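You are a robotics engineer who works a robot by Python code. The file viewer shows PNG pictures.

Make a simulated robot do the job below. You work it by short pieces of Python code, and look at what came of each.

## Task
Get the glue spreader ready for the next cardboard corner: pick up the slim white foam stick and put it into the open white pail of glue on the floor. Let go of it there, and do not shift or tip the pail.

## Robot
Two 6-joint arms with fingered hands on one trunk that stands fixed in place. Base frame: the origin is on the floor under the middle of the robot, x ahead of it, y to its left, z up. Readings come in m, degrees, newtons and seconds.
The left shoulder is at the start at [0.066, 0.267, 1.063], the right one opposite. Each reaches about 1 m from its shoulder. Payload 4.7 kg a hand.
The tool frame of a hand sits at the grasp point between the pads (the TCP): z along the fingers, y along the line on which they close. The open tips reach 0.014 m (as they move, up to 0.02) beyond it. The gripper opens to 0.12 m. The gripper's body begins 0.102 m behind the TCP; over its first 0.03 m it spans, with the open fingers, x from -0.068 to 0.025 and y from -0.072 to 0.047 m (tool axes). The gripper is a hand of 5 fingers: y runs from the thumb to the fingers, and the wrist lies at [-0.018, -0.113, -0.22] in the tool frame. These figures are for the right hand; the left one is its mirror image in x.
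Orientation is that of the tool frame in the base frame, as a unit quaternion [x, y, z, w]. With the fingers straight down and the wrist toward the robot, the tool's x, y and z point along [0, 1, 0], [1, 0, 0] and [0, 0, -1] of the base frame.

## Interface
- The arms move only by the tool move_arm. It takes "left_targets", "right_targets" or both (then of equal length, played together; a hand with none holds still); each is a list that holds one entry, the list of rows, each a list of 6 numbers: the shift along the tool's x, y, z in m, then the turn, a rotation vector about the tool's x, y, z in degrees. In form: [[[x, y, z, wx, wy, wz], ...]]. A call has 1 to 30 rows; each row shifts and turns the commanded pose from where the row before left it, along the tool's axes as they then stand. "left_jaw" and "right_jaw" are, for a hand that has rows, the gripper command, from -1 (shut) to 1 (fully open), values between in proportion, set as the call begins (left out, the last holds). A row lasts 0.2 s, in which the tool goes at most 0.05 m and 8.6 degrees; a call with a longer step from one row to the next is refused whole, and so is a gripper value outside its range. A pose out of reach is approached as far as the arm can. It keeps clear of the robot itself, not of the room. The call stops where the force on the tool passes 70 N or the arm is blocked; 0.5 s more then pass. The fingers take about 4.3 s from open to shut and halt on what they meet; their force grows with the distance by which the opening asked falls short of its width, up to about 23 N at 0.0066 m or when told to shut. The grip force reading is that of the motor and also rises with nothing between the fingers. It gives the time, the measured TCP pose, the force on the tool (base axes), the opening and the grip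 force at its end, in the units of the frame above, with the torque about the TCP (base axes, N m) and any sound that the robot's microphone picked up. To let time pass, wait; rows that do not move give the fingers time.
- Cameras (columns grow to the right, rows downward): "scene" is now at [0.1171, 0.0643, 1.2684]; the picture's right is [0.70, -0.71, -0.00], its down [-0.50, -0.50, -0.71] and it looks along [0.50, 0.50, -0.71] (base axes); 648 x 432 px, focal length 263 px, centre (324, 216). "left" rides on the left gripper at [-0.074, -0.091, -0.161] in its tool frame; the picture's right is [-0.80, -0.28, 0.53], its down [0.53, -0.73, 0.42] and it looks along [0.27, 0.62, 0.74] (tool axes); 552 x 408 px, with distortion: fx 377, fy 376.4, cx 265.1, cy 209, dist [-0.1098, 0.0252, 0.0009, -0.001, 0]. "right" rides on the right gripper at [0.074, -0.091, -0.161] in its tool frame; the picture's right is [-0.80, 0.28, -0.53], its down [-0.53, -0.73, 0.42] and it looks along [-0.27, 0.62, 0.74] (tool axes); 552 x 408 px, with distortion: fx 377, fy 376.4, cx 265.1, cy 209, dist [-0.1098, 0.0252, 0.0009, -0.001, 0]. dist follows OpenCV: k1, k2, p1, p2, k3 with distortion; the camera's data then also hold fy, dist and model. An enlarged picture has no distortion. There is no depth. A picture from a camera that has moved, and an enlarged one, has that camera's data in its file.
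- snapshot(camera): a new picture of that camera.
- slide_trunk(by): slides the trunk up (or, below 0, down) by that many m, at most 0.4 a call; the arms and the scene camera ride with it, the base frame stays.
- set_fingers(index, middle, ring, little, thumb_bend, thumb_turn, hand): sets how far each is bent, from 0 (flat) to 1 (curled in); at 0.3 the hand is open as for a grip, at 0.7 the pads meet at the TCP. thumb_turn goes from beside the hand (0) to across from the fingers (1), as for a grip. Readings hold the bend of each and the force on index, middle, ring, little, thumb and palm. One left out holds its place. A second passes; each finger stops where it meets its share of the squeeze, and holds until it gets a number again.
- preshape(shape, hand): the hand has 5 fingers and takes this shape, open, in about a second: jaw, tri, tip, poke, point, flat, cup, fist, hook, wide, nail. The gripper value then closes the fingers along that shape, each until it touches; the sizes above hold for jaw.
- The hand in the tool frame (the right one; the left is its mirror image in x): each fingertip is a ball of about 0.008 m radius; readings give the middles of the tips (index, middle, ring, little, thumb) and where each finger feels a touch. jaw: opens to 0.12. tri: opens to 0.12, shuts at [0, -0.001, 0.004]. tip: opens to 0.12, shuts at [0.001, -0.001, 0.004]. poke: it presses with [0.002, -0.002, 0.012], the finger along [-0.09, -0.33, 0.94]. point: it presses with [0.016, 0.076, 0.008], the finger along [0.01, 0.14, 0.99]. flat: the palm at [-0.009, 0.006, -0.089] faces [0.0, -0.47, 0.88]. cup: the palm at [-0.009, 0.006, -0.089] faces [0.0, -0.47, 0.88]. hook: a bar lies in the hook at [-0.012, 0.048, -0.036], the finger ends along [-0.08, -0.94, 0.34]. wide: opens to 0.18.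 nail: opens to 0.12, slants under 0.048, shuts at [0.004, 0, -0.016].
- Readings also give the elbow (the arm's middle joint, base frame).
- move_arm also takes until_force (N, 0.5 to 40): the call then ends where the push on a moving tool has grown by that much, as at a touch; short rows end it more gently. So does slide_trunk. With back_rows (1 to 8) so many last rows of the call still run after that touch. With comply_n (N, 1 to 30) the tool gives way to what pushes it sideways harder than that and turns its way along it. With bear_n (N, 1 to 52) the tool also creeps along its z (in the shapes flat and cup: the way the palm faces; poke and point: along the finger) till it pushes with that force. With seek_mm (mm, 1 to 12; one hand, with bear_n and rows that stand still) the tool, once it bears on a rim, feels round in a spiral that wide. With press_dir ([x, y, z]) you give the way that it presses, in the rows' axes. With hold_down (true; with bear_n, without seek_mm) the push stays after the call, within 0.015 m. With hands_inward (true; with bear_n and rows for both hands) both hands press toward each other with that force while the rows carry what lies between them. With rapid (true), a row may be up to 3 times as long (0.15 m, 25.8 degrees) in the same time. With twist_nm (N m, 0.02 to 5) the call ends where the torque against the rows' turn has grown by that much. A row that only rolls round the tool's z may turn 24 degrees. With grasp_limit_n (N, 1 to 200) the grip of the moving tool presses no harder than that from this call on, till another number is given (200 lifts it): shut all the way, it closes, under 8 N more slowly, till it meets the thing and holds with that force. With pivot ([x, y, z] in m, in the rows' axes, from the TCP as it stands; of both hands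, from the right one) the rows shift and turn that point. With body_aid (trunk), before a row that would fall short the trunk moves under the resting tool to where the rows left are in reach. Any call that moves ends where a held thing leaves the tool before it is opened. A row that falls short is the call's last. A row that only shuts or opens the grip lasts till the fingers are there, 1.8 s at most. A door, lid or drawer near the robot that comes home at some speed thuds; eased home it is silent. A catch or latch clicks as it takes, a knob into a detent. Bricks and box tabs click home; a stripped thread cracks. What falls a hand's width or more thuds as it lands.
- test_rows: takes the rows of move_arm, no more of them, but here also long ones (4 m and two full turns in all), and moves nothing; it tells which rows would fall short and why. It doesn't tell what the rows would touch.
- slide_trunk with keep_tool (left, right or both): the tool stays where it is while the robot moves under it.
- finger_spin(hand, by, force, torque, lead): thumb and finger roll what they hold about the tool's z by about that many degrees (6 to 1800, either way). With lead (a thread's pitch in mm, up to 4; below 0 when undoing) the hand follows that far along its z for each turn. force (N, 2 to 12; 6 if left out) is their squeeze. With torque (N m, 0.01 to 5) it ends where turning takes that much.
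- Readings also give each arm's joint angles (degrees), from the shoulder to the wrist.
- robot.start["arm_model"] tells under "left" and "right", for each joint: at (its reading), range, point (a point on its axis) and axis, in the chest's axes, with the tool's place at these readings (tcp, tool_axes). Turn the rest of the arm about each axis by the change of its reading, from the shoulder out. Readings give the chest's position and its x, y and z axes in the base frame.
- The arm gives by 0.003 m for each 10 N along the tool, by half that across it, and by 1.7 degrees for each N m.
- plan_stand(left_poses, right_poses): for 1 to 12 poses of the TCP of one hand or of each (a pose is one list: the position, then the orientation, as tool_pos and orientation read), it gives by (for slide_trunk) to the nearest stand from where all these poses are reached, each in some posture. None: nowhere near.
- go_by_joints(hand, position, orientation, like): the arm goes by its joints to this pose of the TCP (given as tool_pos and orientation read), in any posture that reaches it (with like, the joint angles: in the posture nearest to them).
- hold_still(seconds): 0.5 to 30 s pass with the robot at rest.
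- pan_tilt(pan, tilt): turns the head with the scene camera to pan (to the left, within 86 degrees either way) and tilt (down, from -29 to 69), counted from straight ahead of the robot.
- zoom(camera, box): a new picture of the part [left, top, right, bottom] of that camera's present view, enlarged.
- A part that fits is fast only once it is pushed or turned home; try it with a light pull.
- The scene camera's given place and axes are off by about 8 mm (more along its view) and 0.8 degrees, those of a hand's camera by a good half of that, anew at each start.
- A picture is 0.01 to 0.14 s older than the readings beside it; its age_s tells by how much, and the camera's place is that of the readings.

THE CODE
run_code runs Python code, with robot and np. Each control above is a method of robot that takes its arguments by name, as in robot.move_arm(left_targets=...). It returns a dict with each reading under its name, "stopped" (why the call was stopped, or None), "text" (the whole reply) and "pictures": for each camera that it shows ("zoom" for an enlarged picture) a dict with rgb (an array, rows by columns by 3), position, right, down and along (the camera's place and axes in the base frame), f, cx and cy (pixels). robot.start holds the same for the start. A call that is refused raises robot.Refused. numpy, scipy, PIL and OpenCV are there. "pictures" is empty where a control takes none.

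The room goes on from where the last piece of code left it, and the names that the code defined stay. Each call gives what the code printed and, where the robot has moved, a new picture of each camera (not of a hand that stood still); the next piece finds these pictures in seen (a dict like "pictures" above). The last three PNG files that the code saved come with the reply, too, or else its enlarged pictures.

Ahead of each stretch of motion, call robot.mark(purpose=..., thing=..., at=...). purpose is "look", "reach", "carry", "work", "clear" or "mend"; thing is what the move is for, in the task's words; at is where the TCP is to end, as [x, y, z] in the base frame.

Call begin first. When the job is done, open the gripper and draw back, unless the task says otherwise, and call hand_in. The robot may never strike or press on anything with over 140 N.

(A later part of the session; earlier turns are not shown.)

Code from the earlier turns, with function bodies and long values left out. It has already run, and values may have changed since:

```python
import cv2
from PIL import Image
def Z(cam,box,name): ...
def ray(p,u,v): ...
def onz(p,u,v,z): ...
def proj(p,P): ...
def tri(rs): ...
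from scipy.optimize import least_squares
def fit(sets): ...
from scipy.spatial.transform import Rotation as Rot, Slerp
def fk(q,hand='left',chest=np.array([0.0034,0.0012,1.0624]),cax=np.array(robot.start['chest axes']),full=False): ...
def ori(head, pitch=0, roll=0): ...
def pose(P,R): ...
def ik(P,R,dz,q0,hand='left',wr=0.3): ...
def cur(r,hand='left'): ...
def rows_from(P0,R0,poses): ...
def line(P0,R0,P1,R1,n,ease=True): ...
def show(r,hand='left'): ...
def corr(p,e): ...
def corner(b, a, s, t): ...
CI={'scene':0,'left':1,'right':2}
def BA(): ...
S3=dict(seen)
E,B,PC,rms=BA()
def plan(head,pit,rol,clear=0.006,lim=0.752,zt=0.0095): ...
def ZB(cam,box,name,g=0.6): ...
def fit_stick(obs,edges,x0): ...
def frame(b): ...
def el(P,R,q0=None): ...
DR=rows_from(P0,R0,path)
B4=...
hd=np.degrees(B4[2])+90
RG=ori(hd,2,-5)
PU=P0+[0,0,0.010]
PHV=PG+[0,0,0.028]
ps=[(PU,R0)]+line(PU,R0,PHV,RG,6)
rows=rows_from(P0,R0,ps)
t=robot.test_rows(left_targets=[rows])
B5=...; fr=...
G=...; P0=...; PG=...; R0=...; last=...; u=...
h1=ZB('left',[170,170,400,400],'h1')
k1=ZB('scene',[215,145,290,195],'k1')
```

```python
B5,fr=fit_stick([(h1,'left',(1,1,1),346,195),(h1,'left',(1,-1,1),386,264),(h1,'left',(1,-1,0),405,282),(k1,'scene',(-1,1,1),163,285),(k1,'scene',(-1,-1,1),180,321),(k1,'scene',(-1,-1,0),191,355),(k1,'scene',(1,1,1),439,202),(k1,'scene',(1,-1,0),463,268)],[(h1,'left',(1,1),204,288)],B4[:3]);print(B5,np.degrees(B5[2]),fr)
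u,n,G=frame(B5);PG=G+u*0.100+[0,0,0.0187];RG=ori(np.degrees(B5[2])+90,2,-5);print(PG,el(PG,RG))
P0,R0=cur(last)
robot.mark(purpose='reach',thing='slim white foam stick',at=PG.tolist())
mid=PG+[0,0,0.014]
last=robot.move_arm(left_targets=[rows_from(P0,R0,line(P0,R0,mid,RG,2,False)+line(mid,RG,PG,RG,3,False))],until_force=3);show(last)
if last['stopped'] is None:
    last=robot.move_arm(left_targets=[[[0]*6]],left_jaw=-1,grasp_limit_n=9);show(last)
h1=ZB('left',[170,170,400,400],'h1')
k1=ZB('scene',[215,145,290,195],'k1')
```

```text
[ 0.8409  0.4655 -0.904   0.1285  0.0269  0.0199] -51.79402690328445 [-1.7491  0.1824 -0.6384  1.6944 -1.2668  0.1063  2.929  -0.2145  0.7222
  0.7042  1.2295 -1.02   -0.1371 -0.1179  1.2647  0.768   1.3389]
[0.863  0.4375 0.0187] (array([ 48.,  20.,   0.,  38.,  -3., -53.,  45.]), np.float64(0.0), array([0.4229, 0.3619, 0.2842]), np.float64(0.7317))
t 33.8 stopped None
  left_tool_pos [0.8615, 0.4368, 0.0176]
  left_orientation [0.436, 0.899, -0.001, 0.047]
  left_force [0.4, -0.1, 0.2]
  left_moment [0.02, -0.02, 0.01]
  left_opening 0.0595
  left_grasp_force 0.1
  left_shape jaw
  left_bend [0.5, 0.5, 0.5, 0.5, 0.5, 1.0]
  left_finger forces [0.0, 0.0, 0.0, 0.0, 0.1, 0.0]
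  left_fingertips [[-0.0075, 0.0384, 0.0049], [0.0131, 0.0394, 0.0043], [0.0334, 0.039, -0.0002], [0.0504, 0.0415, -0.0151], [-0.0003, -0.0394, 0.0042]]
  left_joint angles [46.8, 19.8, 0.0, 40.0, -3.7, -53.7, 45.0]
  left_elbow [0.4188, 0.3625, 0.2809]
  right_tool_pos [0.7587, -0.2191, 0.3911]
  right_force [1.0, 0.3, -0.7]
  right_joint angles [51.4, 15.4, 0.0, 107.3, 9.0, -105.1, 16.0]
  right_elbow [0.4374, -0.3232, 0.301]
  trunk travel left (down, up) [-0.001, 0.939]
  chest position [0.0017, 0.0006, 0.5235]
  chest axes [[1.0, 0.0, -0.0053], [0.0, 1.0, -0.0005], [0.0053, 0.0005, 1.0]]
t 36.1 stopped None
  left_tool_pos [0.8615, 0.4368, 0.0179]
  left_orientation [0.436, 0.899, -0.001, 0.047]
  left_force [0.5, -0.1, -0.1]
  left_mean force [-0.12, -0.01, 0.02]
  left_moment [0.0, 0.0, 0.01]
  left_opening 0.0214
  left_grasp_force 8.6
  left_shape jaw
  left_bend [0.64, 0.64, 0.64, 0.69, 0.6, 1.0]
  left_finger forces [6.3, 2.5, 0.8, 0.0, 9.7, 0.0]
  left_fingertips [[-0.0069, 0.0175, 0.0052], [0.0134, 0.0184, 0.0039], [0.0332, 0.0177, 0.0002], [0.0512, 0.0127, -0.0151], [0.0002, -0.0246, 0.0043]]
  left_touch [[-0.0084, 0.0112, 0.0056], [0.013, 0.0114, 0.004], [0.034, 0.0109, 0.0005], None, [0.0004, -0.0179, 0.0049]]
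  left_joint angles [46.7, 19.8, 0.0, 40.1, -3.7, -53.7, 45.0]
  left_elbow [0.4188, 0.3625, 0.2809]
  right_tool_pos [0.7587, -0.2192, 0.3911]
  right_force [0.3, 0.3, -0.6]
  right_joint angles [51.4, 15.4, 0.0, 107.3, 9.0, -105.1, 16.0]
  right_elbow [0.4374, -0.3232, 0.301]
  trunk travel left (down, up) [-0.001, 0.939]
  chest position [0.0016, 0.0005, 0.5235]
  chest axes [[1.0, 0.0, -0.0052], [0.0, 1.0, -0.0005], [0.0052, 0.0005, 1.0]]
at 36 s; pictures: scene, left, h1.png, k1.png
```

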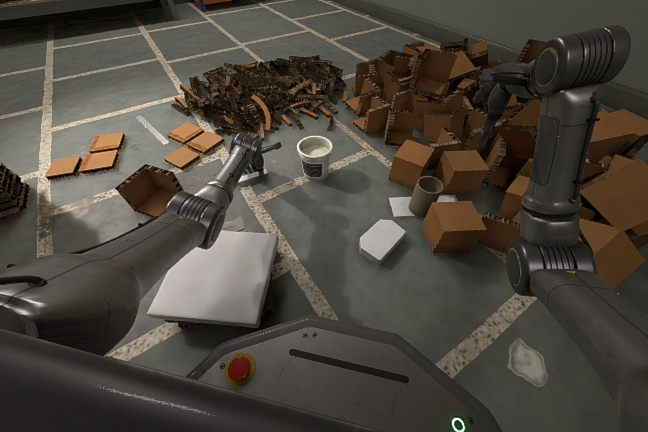

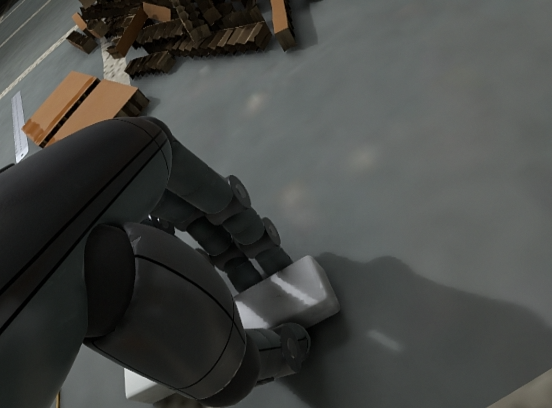

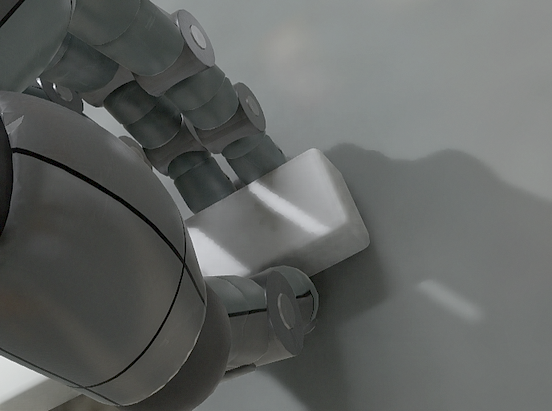

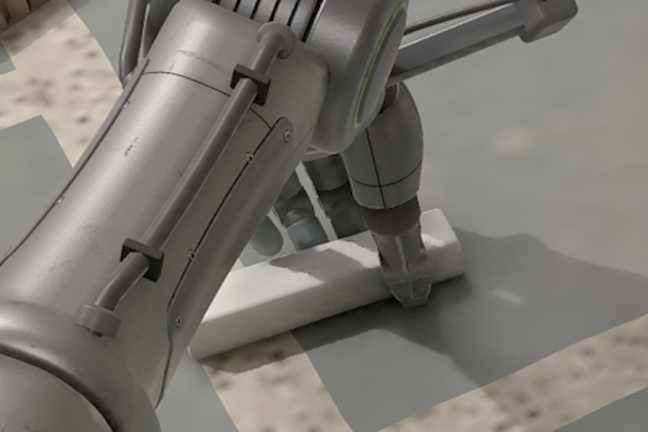

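```python
B6,fr=fit_stick([(h1,'left',(1,1,1),316,145),(h1,'left',(1,-1,0),373,246),(k1,'scene',(-1,-1,0),196,361),(k1,'scene',(1,1,1),440,206),(k1,'scene',(1,-1,0),466,273)],[(h1,'left',(1,1),186,219)],B5[:3]);print(B6,fr)
P0,R0=cur(last)
SC=(np.array([corner(B6,a,s,t) for a in (-1,1) for s in (-1,1) for t in (0,1)])-P0)@R0
TIP=SC[:4].mean(0);print(TIP,SC[4:].mean(0))
RR=ori(33,8,-55);d=RR@(TIP-SC[4:].mean(0));d/=np.linalg.norm(d);hdir=np.r_[d[:2],0]/np.linalg.norm(d[:2])
PCEN=np.array([PC[0],PC[1],0])
PR=PCEN+hdir*0.024+[0,0,0.094]-RR@TIP
print('release',PR,np.degrees(np.arcsin(-d[2])),el(PR,RR))
def rz(P): P=np.atleast_2d(P);return np.c_[np.linalg.norm(P[:,:2]-PC[:2],axis=1),P[:,2]]
print(rz(PR+SC@RR.T));print(rz(PR+np.array(last['left_fingertips']+[[0.06,0.045,-0.045],[0.068,0.04,-0.07],[0.068,0,-0.09]])@RR.T))
PO=PR+[0,0,0.068]
def bez(ps,t):
    ps=[np.array(p,float) for p in ps]
    while len(ps)>1: ps=[a*(1-t)+b*t for a,b in zip(ps[:-1],ps[1:])]
    return ps[0]
N=18;sl=Slerp([0,1],Rot.from_matrix([R0,RR]));ps=[]
for i in range(1,N+1):
    t=i/N;t=0.3*t+0.7*(3*t*t-2*t**3);a=np.clip((t-0.04)/0.96,0,1)
    ps.append((bez([P0,P0+[0,0,0.16],PO+[-0.04,0.15,0.03],PO],t),sl(a).as_matrix()))
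for P,R in ps:
    w=rz(P+SC@R.T);print(P,w[:,0].min().round(3),w[:,1].min().round(3),el(P,R)[2][2].round(3))
CR=rows_from(P0,R0,ps);print(robot.test_rows(left_targets=[CR])['text'])
```

```text
[ 0.8364  0.4626 -0.8927  0.1285  0.0269  0.0199] [ 0.2022 -0.1913  0.6568 -1.377  -1.2252  2.0282  0.5096  2.4759  0.6013
  2.3336  2.024 ]
[ 0.1004 -0.0045 -0.0008] [-0.0277 -0.0034  0.0102]
release [0.9409 0.1928 0.1756] 49.524335571862544 (array([ 44.,  12.,   0.,  57.,  24., -32.,  50.]), np.float64(0.0), array([0.4041, 0.3104, 0.2472]), np.float64(0.6917))
[[0.0188 0.0862]
 [0.0333 0.0989]
 [0.0235 0.0891]
 [0.0351 0.1018]
 [0.0696 0.184 ]
 [0.0557 0.1967]
 [0.0669 0.1868]
 [0.0516 0.1996]]
[[0.0448 0.1807]
 [0.0344 0.1651]
 [0.0239 0.151 ]
 [0.0157 0.1444]
 [0.0467 0.1696]
 [0.0578 0.1587]
 [0.0729 0.1657]
 [0.0783 0.1715]]
[0.8616 0.4367 0.0288] 0.19 0.011 0.28
[0.8619 0.4359 0.0448] 0.189 0.025 0.277
[0.8627 0.4339 0.0647] 0.186 0.041 0.273
[0.8642 0.4302 0.0874] 0.181 0.059 0.271
[0.8666 0.4241 0.1117] 0.174 0.078 0.271
[0.87   0.4153 0.1364] 0.164 0.097 0.272
[0.8745 0.4035 0.1603] 0.151 0.115 0.274
[0.8799 0.3887 0.1824] 0.135 0.131 0.275
[0.8862 0.3711 0.202 ] 0.116 0.144 0.276
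[0.8932 0.3509 0.2184] 0.094 0.155 0.276
[0.9006 0.3287 0.2312] 0.071 0.163 0.275
[0.9082 0.3053 0.2404] 0.046 0.167 0.273
[0.9156 0.2816 0.2461] 0.021 0.168 0.27
[0.9225 0.2584 0.2487] 0.002 0.167 0.267
[0.9288 0.2369 0.2489] 0.013 0.165 0.264
[0.9341 0.2181 0.2475] 0.03 0.161 0.262
[0.9382 0.2031 0.2454] 0.029 0.157 0.261
[0.9409 0.1928 0.2436] 0.019 0.154 0.26
every row is in reach
left fingertips at the last pose, as now bent (base frame): [[0.959, 0.195, 0.25], [0.955, 0.207, 0.235], [0.949, 0.22, 0.221], [0.933, 0.237, 0.214], [0.923, 0.177, 0.239]]
at 36 s; pictures: scene
```

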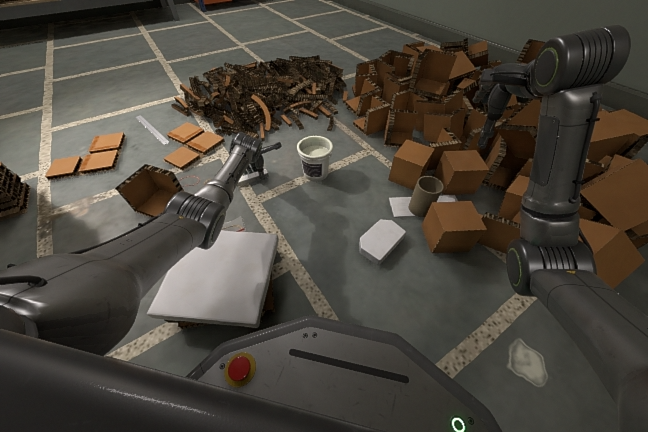

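```python
pail_before=Z('scene',[285,125,345,185],'pb')
robot.mark(purpose='carry',thing='slim white foam stick',at=PO.tolist())
last=robot.move_arm(left_targets=[CR]);show(last)
m1=ZB('scene',[265,95,365,185],'m1',0.8)
m2=ZB('left',[0,150,400,408],'m2',0.7)
P0,R0=cur(last)
def overlay(p,cam,name):
    q=corr(p,E[CI[cam]]);im=(255*(p['rgb']/255.)**0.75).astype(np.uint8).copy();th=np.linspace(0,2*np.pi,60)
    for x in proj(q,np.stack([PC[0]+PC[3]*np.cos(th),PC[1]+PC[3]*np.sin(th),PC[2]+0*th],1)): cv2.circle(im,tuple(int(round(a)) for a in x),1,(0,255,0),-1)
    P0,R0=cur(last)
    for x in proj(q,P0+SC@R0.T): cv2.circle(im,tuple(int(round(a)) for a in x),2,(255,0,0),-1)
    Image.fromarray(im).save(name+'.png')
overlay(m1,'scene','m1');overlay(m2,'left','m2')
```

```text
pb (432, 648, 3) {'position': array([0.1357, 0.0178, 0.7221]), 'right': array([ 0.2089, -0.9779, -0.0006]), 'down': array([-0.7527, -0.1604, -0.6385]), 'along': array([ 0.6243,  0.1339, -0.7696]), 'f': 1896.0, 'cx': 388.8, 'cy': 655.2, 'age_s': 0.049}
t 40.3 stopped None
  left_tool_pos [0.9416, 0.1934, 0.2423]
  left_orientation [0.451, 0.761, -0.163, 0.437]
  left_force [0.0, 0.6, 0.6]
  left_moment [0.01, 0.01, -0.01]
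  left_opening 0.0199
  left_grasp_force 9.2
  left_shape jaw
  left_bend [0.64, 0.64, 0.64, 0.69, 0.6, 1.0]
  left_finger forces [6.5, 2.4, 0.9, 0.2, 10.0, 0.0]
  left_fingertips [[-0.0069, 0.0175, 0.0052], [0.0132, 0.0167, 0.0047], [0.0332, 0.0177, 0.0002], [0.0512, 0.0127, -0.0151], [0.0002, -0.0246, 0.0043]]
  left_touch [[-0.0079, 0.011, 0.0048], [0.0122, 0.0113, 0.0039], [0.0328, 0.0108, 0.0001], None, [0.0, -0.0177, 0.0039]]
  left_joint angles [45.7, 13.4, 0.0, 65.5, 20.4, -41.0, 55.5]
  left_elbow [0.4122, 0.3205, 0.2591]
  right_tool_pos [0.7587, -0.2193, 0.391]
  right_force [0.0, 0.8, 0.1]
  right_joint angles [51.4, 15.4, 0.0, 107.3, 9.0, -105.1, 16.0]
  right_elbow [0.4374, -0.3232, 0.301]
  trunk travel left (down, up) [-0.001, 0.939]
  chest position [0.0017, 0.0003, 0.5235]
  chest axes [[1.0, 0.0, -0.0053], [0.0, 1.0, -0.0001], [0.0053, 0.0001, 1.0]]
at 40 s; pictures: scene, left, pb.png, m1.png, m2.png
```

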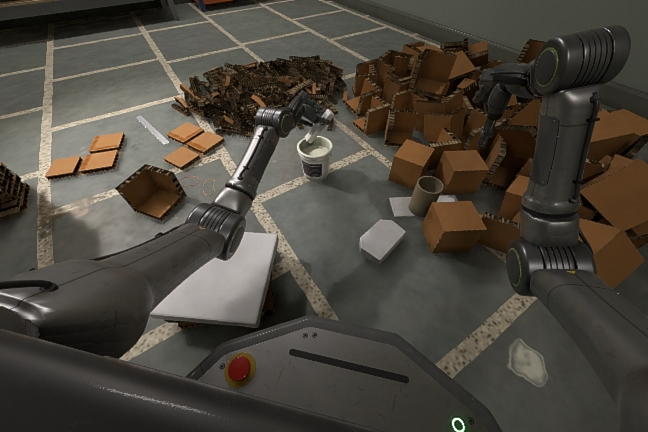

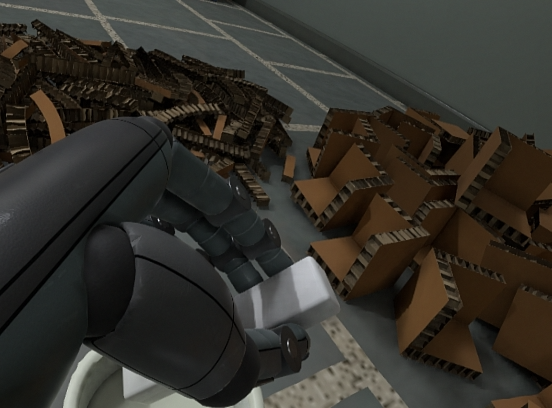

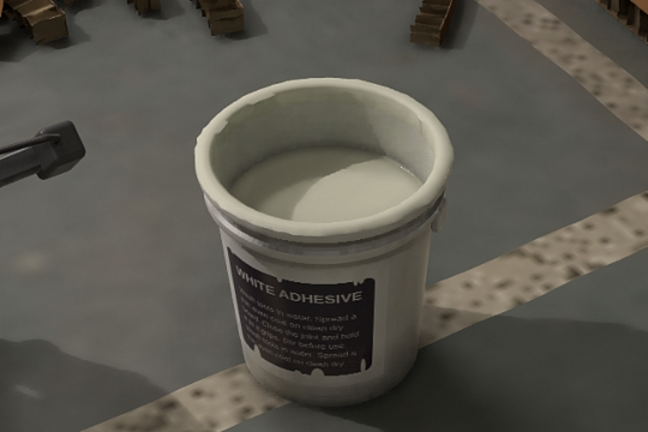

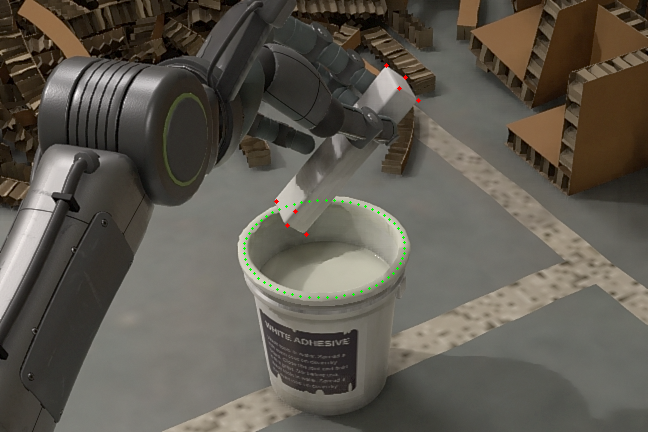

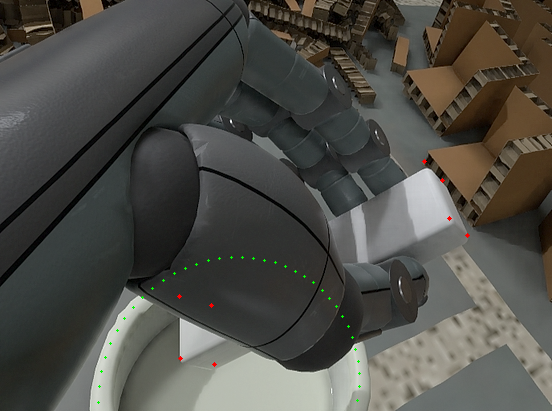

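```python
P0,R0=cur(last)
robot.mark(purpose='carry',thing='slim white foam stick',at=PR.tolist())
last=robot.move_arm(left_targets=[rows_from(P0,R0,line(P0,R0,PR,RR,14,False))],until_force=2);show(last)
m1=ZB('scene',[270,110,360,185],'m1',0.7)
m2=ZB('left',[60,180,400,408],'m2',0.7)
```

```text
t 43.8 stopped None
  left_tool_pos [0.9405, 0.1911, 0.1769]
  left_orientation [0.45, 0.763, -0.167, 0.433]
  left_force [0.5, -0.3, -0.2]
  left_moment [-0.01, 0.06, 0.0]
  left_opening 0.0199
  left_grasp_force 9.1
  left_shape jaw
  left_bend [0.64, 0.64, 0.64, 0.69, 0.6, 1.0]
  left_finger forces [6.5, 2.5, 0.7, 0.3, 9.9, 0.1]
  left_fingertips [[-0.0069, 0.0175, 0.0052], [0.0132, 0.0167, 0.0047], [0.0332, 0.0177, 0.0002], [0.0512, 0.0127, -0.0151], [0.0002, -0.0246, 0.0043]]
  left_touch [[-0.0082, 0.0106, 0.0046], [0.0136, 0.0111, 0.0042], [0.0328, 0.0114, -0.0005], None, [0.001, -0.0176, 0.0039]]
  left_joint angles [43.9, 11.9, 0.0, 58.2, 22.7, -32.8, 51.1]
  left_elbow [0.4029, 0.3135, 0.248]
  right_tool_pos [0.7587, -0.2194, 0.391]
  right_force [0.1, -0.5, -0.6]
  right_joint angles [51.4, 15.4, 0.0, 107.3, 9.0, -105.1, 16.0]
  right_elbow [0.4374, -0.3232, 0.301]
  trunk travel left (down, up) [-0.001, 0.939]
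  chest position [0.0017, 0.0003, 0.5235]
  chest axes [[1.0, 0.0, -0.0053], [0.0, 1.0, 0.0], [0.0053, 0.0, 1.0]]
at 44 s; pictures: scene, left, m1.png, m2.png
```

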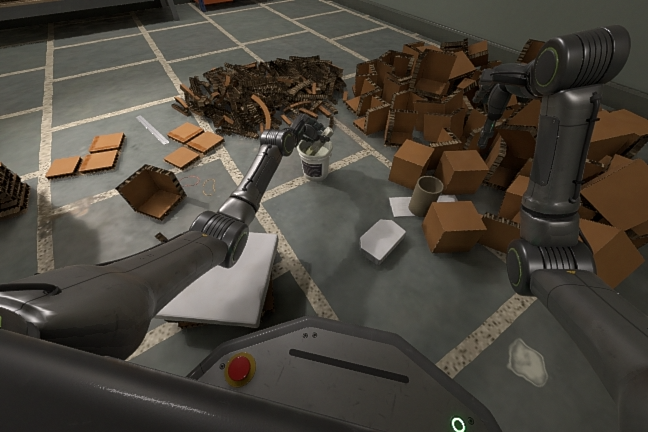

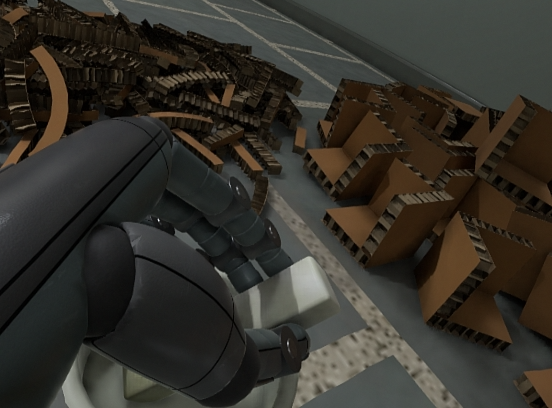

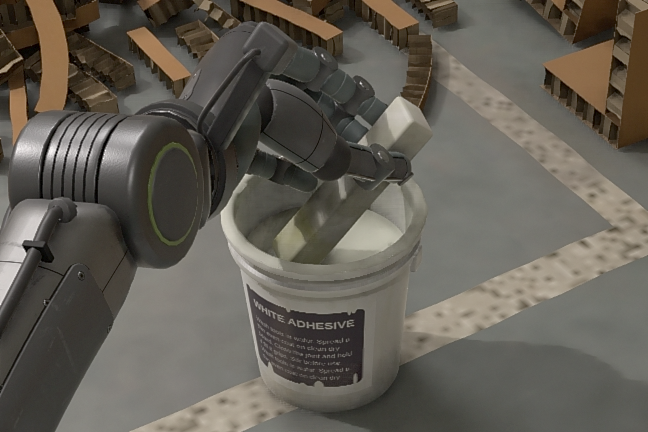

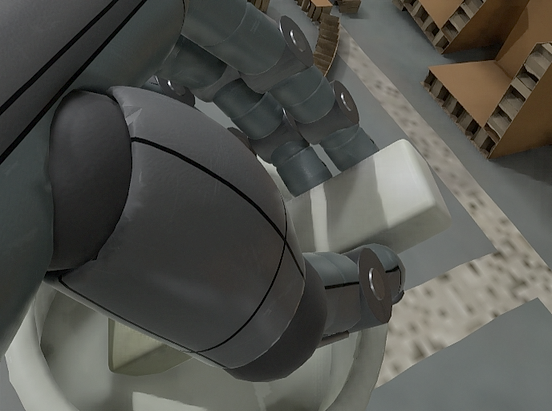

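```python
P0,R0=cur(last);P1=P0+d*0.013
robot.mark(purpose='carry',thing='slim white foam stick',at=P1.tolist())
last=robot.move_arm(left_targets=[rows_from(P0,R0,line(P0,R0,P1,R0,4,False))],until_force=1.5);show(last)
robot.mark(purpose='clear',thing='slim white foam stick',at=last['left_tool_pos'])
last=robot.move_arm(left_targets=[[[0]*6]],left_jaw=-0.15);print(last['text'])
m1=ZB('scene',[270,110,360,185],'m1',0.7)
m2=ZB('left',[60,180,400,408],'m2',0.7)
```

```text
t 45.1 stopped None
  left_tool_pos [0.9379, 0.2006, 0.1676]
  left_orientation [0.449, 0.764, -0.166, 0.433]
  left_force [-0.5, 0.6, 0.3]
  left_moment [0.01, 0.01, 0.02]
  left_opening 0.0199
  left_grasp_force 8.9
  left_shape jaw
  left_bend [0.64, 0.64, 0.64, 0.69, 0.6, 1.0]
  left_finger forces [6.6, 2.5, 0.8, 0.1, 9.9, 0.0]
  left_fingertips [[-0.0069, 0.0175, 0.0052], [0.0132, 0.0167, 0.0047], [0.0332, 0.0177, 0.0002], [0.0512, 0.0127, -0.0151], [0.0002, -0.0246, 0.0043]]
  left_touch [[-0.0075, 0.0112, 0.0052], [0.0134, 0.0105, 0.0036], [0.0335, 0.0115, -0.0002], None, [-0.0001, -0.0183, 0.0039]]
  left_joint angles [43.1, 12.3, 0.0, 57.7, 24.3, -31.8, 49.7]
  left_elbow [0.4005, 0.3171, 0.2436]
  right_tool_pos [0.7587, -0.2194, 0.391]
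  right_force [0.9, 0.1, 0.6]
  right_joint angles [51.4, 15.4, 0.0, 107.3, 9.0, -105.1, 16.0]
  right_elbow [0.4374, -0.3232, 0.301]
  trunk travel left (down, up) [-0.001, 0.939]
  chest position [0.0017, 0.0003, 0.5235]
  chest axes [[1.0, 0.0, -0.0053], [0.0, 1.0, -0.0001], [0.0053, 0.0001, 1.0]]
t: 46.6
left_tool_pos: [0.938, 0.2005, 0.1677]
left_orientation: [0.45, 0.763, -0.166, 0.433]
left_force: [-0.5, -0.1, 0.3]
left_mean force: [0.14, 0.18, -0.18]
left_moment: [0.0, 0.01, 0.0]
left_opening: 0.0474
left_grasp_force: 0.0
left_shape: jaw
left_bend: [0.53, 0.53, 0.53, 0.53, 0.54, 1.0]
left_finger forces: [0.0, 0.0, 0.1, 0.0, 0.1, 0.0]
left_fingertips: [[-0.007, 0.0336, 0.0046], [0.0134, 0.0335, 0.0049], [0.033, 0.0339, -0.0001], [0.0511, 0.0373, -0.0147], [0.0003, -0.0359, 0.0048]]
left_joint angles: [43.1, 12.3, 0.0, 57.7, 24.3, -31.8, 49.7]
left_elbow: [0.3993, 0.3163, 0.2436]
right_tool_pos: [0.7587, -0.2193, 0.391]
right_orientation: [0.7, 0.702, 0.092, 0.091]
right_force: [-0.5, 1.3, 0.1]
right_mean force: [-0.2, -0.25, 0.1]
right_moment: [0.05, 0.02, 0.0]
right_opening: 0.1197
right_grasp_force: 0.0
right_shape: jaw
right_bend: [0.3, 0.3, 0.3, 0.3, 0.3, 0.97]
right_finger forces: [0.0, 0.1, 0.0, 0.0, 0.0, 0.0]
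right_fingertips: [[0.0067, 0.0678, 0.004], [-0.0131, 0.0686, 0.0047], [-0.0326, 0.0693, 0.0], [-0.0504, 0.0672, -0.0217], [-0.0003, -0.0692, 0.0029]]
right_joint angles: [51.4, 15.4, 0.0, 107.3, 9.0, -105.1, 16.0]
right_elbow: [0.4374, -0.3232, 0.301]
left joints allow a turn about the tool's z of: [10.0, -80.0]
trunk travel left (down, up): [-0.001, 0.939]
chest position: [0.0017, 0.0003, 0.5235]
chest axes: [[1.0, 0.0, -0.0052], [0.0, 1.0, -0.0001], [0.0052, 0.0001, 1.0]]
head pan, tilt: [12.1, 50.0]
at 47 s; pictures: scene, left, m1.png, m2.png
```

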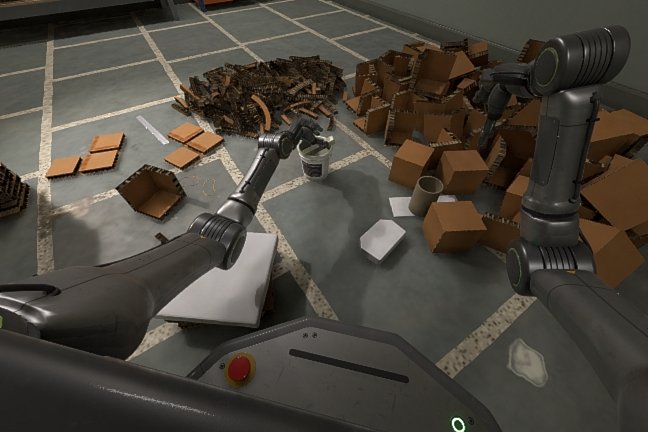

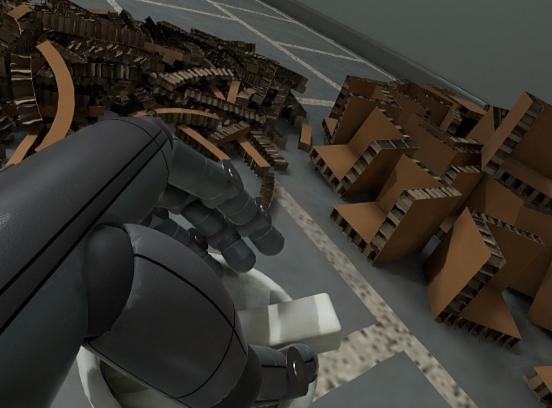

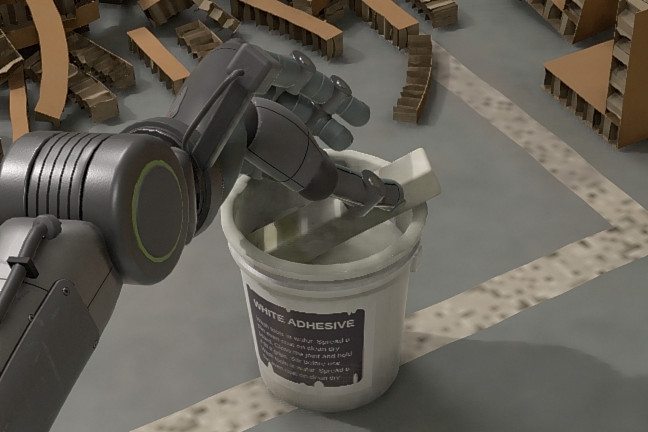

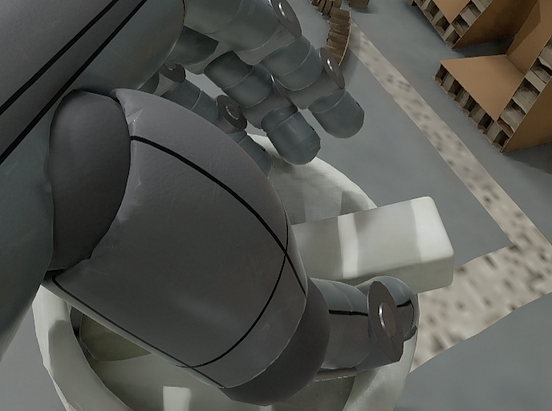

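```python
P0,R0=cur(last);PE=np.array([0.90,0.33,0.32]);RE=ori(28,8,-25)
sl=Slerp([0,1],Rot.from_matrix([R0,RE]));ps=[];N=12
for i in range(1,N+1):
    t=i/N;t=0.3*t+0.7*(3*t*t-2*t**3);a=np.clip((t-0.15)/0.85,0,1)
    ps.append((bez([P0,P0+[0,0,0.08],P0+[-0.01,0.03,0.14],PE],t),sl(a).as_matrix()))
rows=rows_from(P0,R0,ps);t=robot.test_rows(left_targets=[rows]);print(t['text'],[el(*p)[2][2].round(3) for p in ps])
if 'every row' in t['text']:
    robot.mark(purpose='clear',thing='slim white foam stick',at=PE.tolist())
    last=robot.move_arm(left_targets=[rows],left_jaw=0.8);print(last['text'])
pa=Z('scene',[285,125,345,185],'pa')
m2=ZB('left',[300,200,552,408],'m2',0.8)
Image.fromarray(np.clip(np.abs(pa['rgb'].astype(int)-pail_before['rgb'])*3,0,255).astype(np.uint8)).save('diff.png')
```

```text
every row is in reach
left fingertips at the last pose, as now bent (base frame): [[0.933, 0.338, 0.323], [0.926, 0.355, 0.315], [0.917, 0.373, 0.311], [0.908, 0.394, 0.317], [0.869, 0.312, 0.311]] [np.float64(0.245), np.float64(0.247), np.float64(0.251), np.float64(0.26), np.float64(0.271), np.float64(0.283), np.float64(0.295), np.float64(0.306), np.float64(0.316), np.float64(0.323), np.float64(0.328), np.float64(0.331)]
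t: 49.5
left_tool_pos: [0.8995, 0.3289, 0.3195]
left_orientation: [0.515, 0.826, -0.057, 0.221]
left_force: [1.1, 0.5, -0.7]
left_moment: [-0.04, -0.04, 0.01]
left_opening: 0.107
left_grasp_force: 0.1
left_shape: jaw
left_bend: [0.35, 0.34, 0.34, 0.35, 0.35, 0.98]
left_finger forces: [0.1, 0.1, 0.0, 0.0, 0.0, 0.0]
left_fingertips: [[-0.0082, 0.0619, 0.0048], [0.0128, 0.0633, 0.0046], [0.0338, 0.0628, 0.0004], [0.0512, 0.0619, -0.019], [-0.0008, -0.0634, 0.0037]]
left_joint angles: [52.6, 26.0, 0.0, 73.9, 19.0, -75.4, 42.8]
left_elbow: [0.4432, 0.3947, 0.3334]
right_tool_pos: [0.7587, -0.2193, 0.3911]
right_orientation: [0.7, 0.702, 0.092, 0.091]
right_force: [0.4, -0.3, -0.1]
right_moment: [-0.02, -0.03, -0.02]
right_opening: 0.1197
right_grasp_force: 0.0
right_shape: jaw
right_bend: [0.3, 0.3, 0.3, 0.3, 0.3, 0.97]
right_finger forces: [0.1, 0.1, 0.0, 0.1, 0.0, 0.0]
right_fingertips: [[0.0067, 0.0678, 0.004], [-0.0131, 0.0686, 0.0047], [-0.0326, 0.0693, 0.0], [-0.0504, 0.0672, -0.0217], [-0.0003, -0.0692, 0.0029]]
right_joint angles: [51.4, 15.4, 0.0, 107.3, 9.0, -105.1, 16.0]
right_elbow: [0.4374, -0.3232, 0.301]
left joints allow a turn about the tool's z of: [90.0, -80.0]
trunk travel left (down, up): [-0.001, 0.939]
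chest position: [0.0017, 0.0006, 0.5235]
chest axes: [[1.0, -0.0001, -0.0054], [0.0001, 1.0, -0.0005], [0.0054, 0.0005, 1.0]]
head pan, tilt: [12.1, 50.0]
pa (432, 648, 3) {'position': array([0.1358, 0.0178, 0.7221]), 'right': array([ 0.2088, -0.9779, -0.0006]), 'down': array([-0.7529, -0.1604, -0.6384]), 'along': array([ 0.6242,  0.1338, -0.7697]), 'f': 1896.0, 'cx': 388.8, 'cy': 655.2, 'age_s': 0.039}
at 49 s; pictures: scene, left, pa.png, m2.png, diff.png
```

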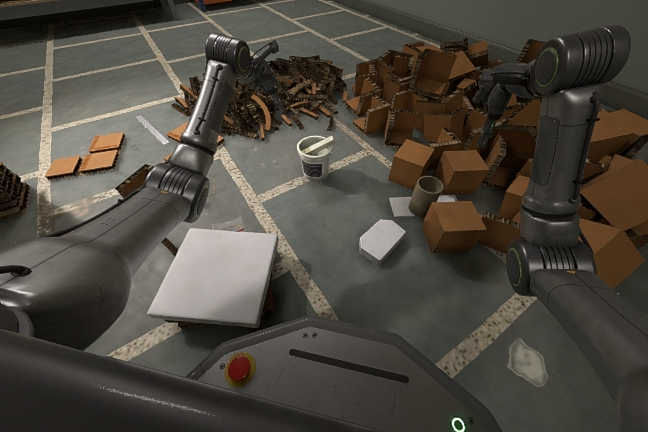

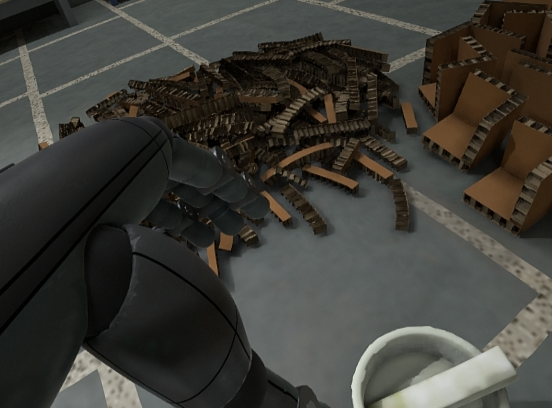

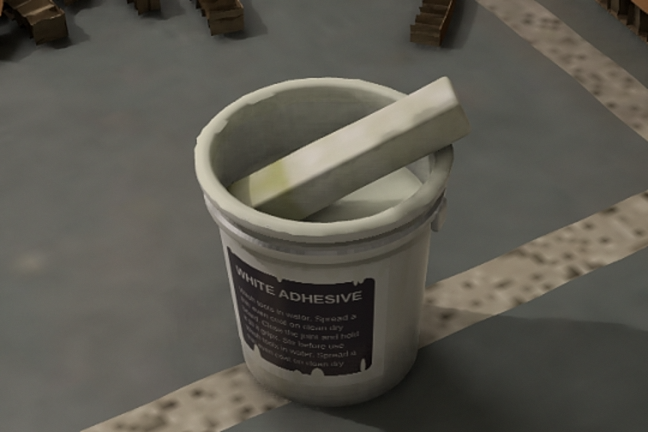

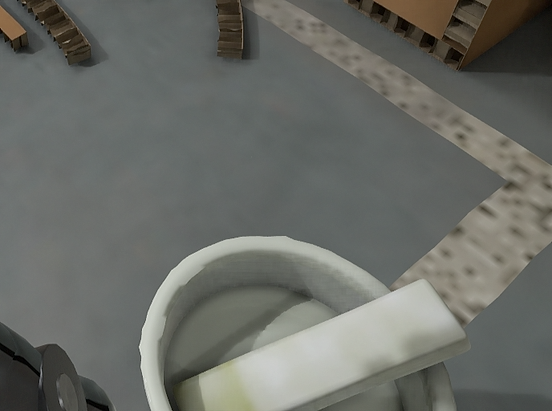

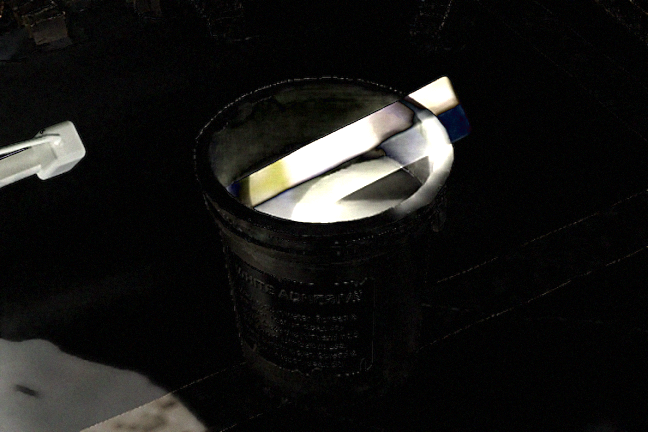

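```python
last=robot.hold_still(seconds=2)
pa2=Z('scene',[285,125,345,185],'pa2')
print('change',np.abs(cv2.GaussianBlur(pa2['rgb'],(7,7),0).astype(int)-cv2.GaussianBlur(pa['rgb'],(7,7),0))[60:260,190:480].max())
def c6(x,a,s,t): return x[:3]+Rot.from_euler('ZYX',x[3:]).as_matrix()@(np.array([a,s,2*t-1])*B[3:]/2)
ob=[(pa,0,(1,1,1),447,74),(pa,0,(1,-1,1),461,104),(pa,0,(1,-1,0),472,134),(pa,0,(-1,1,1),226,185),(m2,1,(1,1,1),425,276),(m2,1,(1,-1,1),468,335),(m2,1,(1,-1,0),472,348),(m2,1,(-1,1,1),172,386)]
s=least_squares(lambda x:np.concatenate([proj(corr(p,E[c]),c6(x,*i))[0]-[a,b] for p,c,i,a,b in ob]),[0.93,0.21,0.125,-1,-0.45,0],x_scale=0.01)
print(s.x[:3],np.degrees(s.x[3:]),s.fun.round(1));print(rz(np.array([c6(s.x,a,b,t) for a in(-1,1) for b in(-1,1) for t in(0,1)])),rz(s.x[:3]))
now=robot.snapshot(camera='scene')['pictures']['scene']
Image.fromarray(np.clip(np.abs(now['rgb'].astype(int)-S3['scene']['rgb'])*3,0,255).astype(np.uint8)).save('diff.png')
```

```text
pa2 (432, 648, 3) {'position': array([0.1358, 0.0178, 0.7221]), 'right': array([ 0.2089, -0.9779, -0.0007]), 'down': array([-0.7528, -0.1604, -0.6384]), 'along': array([ 0.6242,  0.1339, -0.7697]), 'f': 1896.0, 'cx': 388.8, 'cy': 655.2, 'age_s': 0.031}
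change 8
[0.9309 0.2119 0.126 ] [-65.4011 -22.7435  -1.3976] [ 2.  -0.3  0.2 -1.   3.1 -1.4  0.2  0.6 -0.6  0.8 -0.7  1.  -1.   0.3
 -2.4  0.3]
[[0.0444 0.0923]
 [0.0517 0.1106]
 [0.0444 0.0917]
 [0.0519 0.11  ]
 [0.0772 0.142 ]
 [0.0695 0.1603]
 [0.0776 0.1414]
 [0.0701 0.1597]] [[0.0131 0.126 ]]
at 51 s; pictures: scene, pa2.png, diff.png
```

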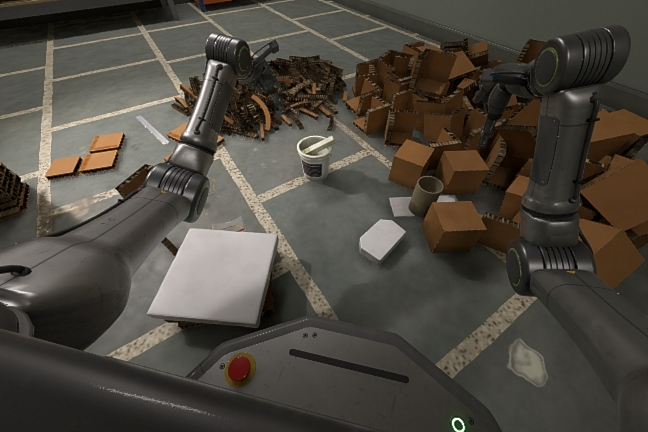

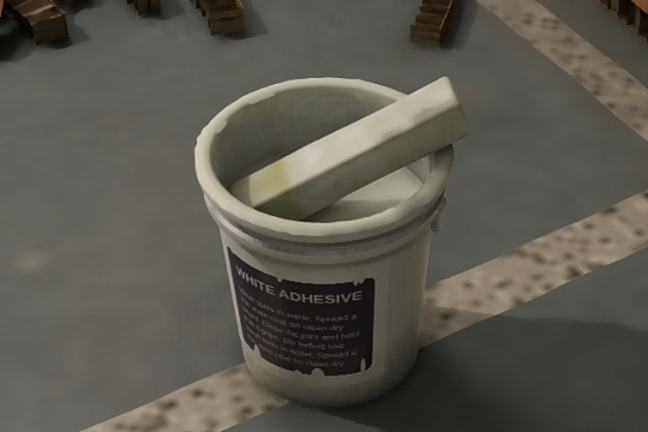

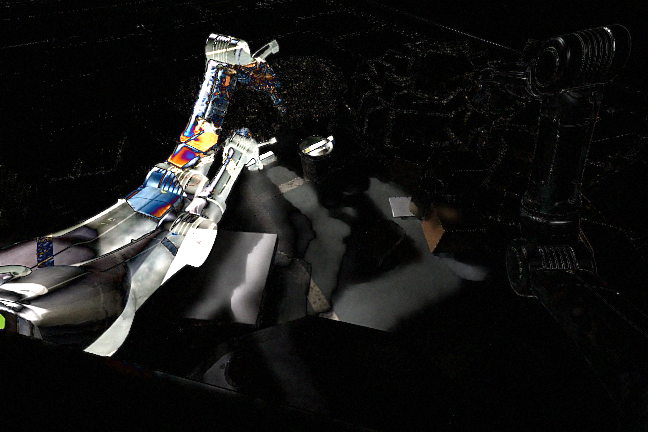

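Request:
hand_in()

```text
Handed in.
```

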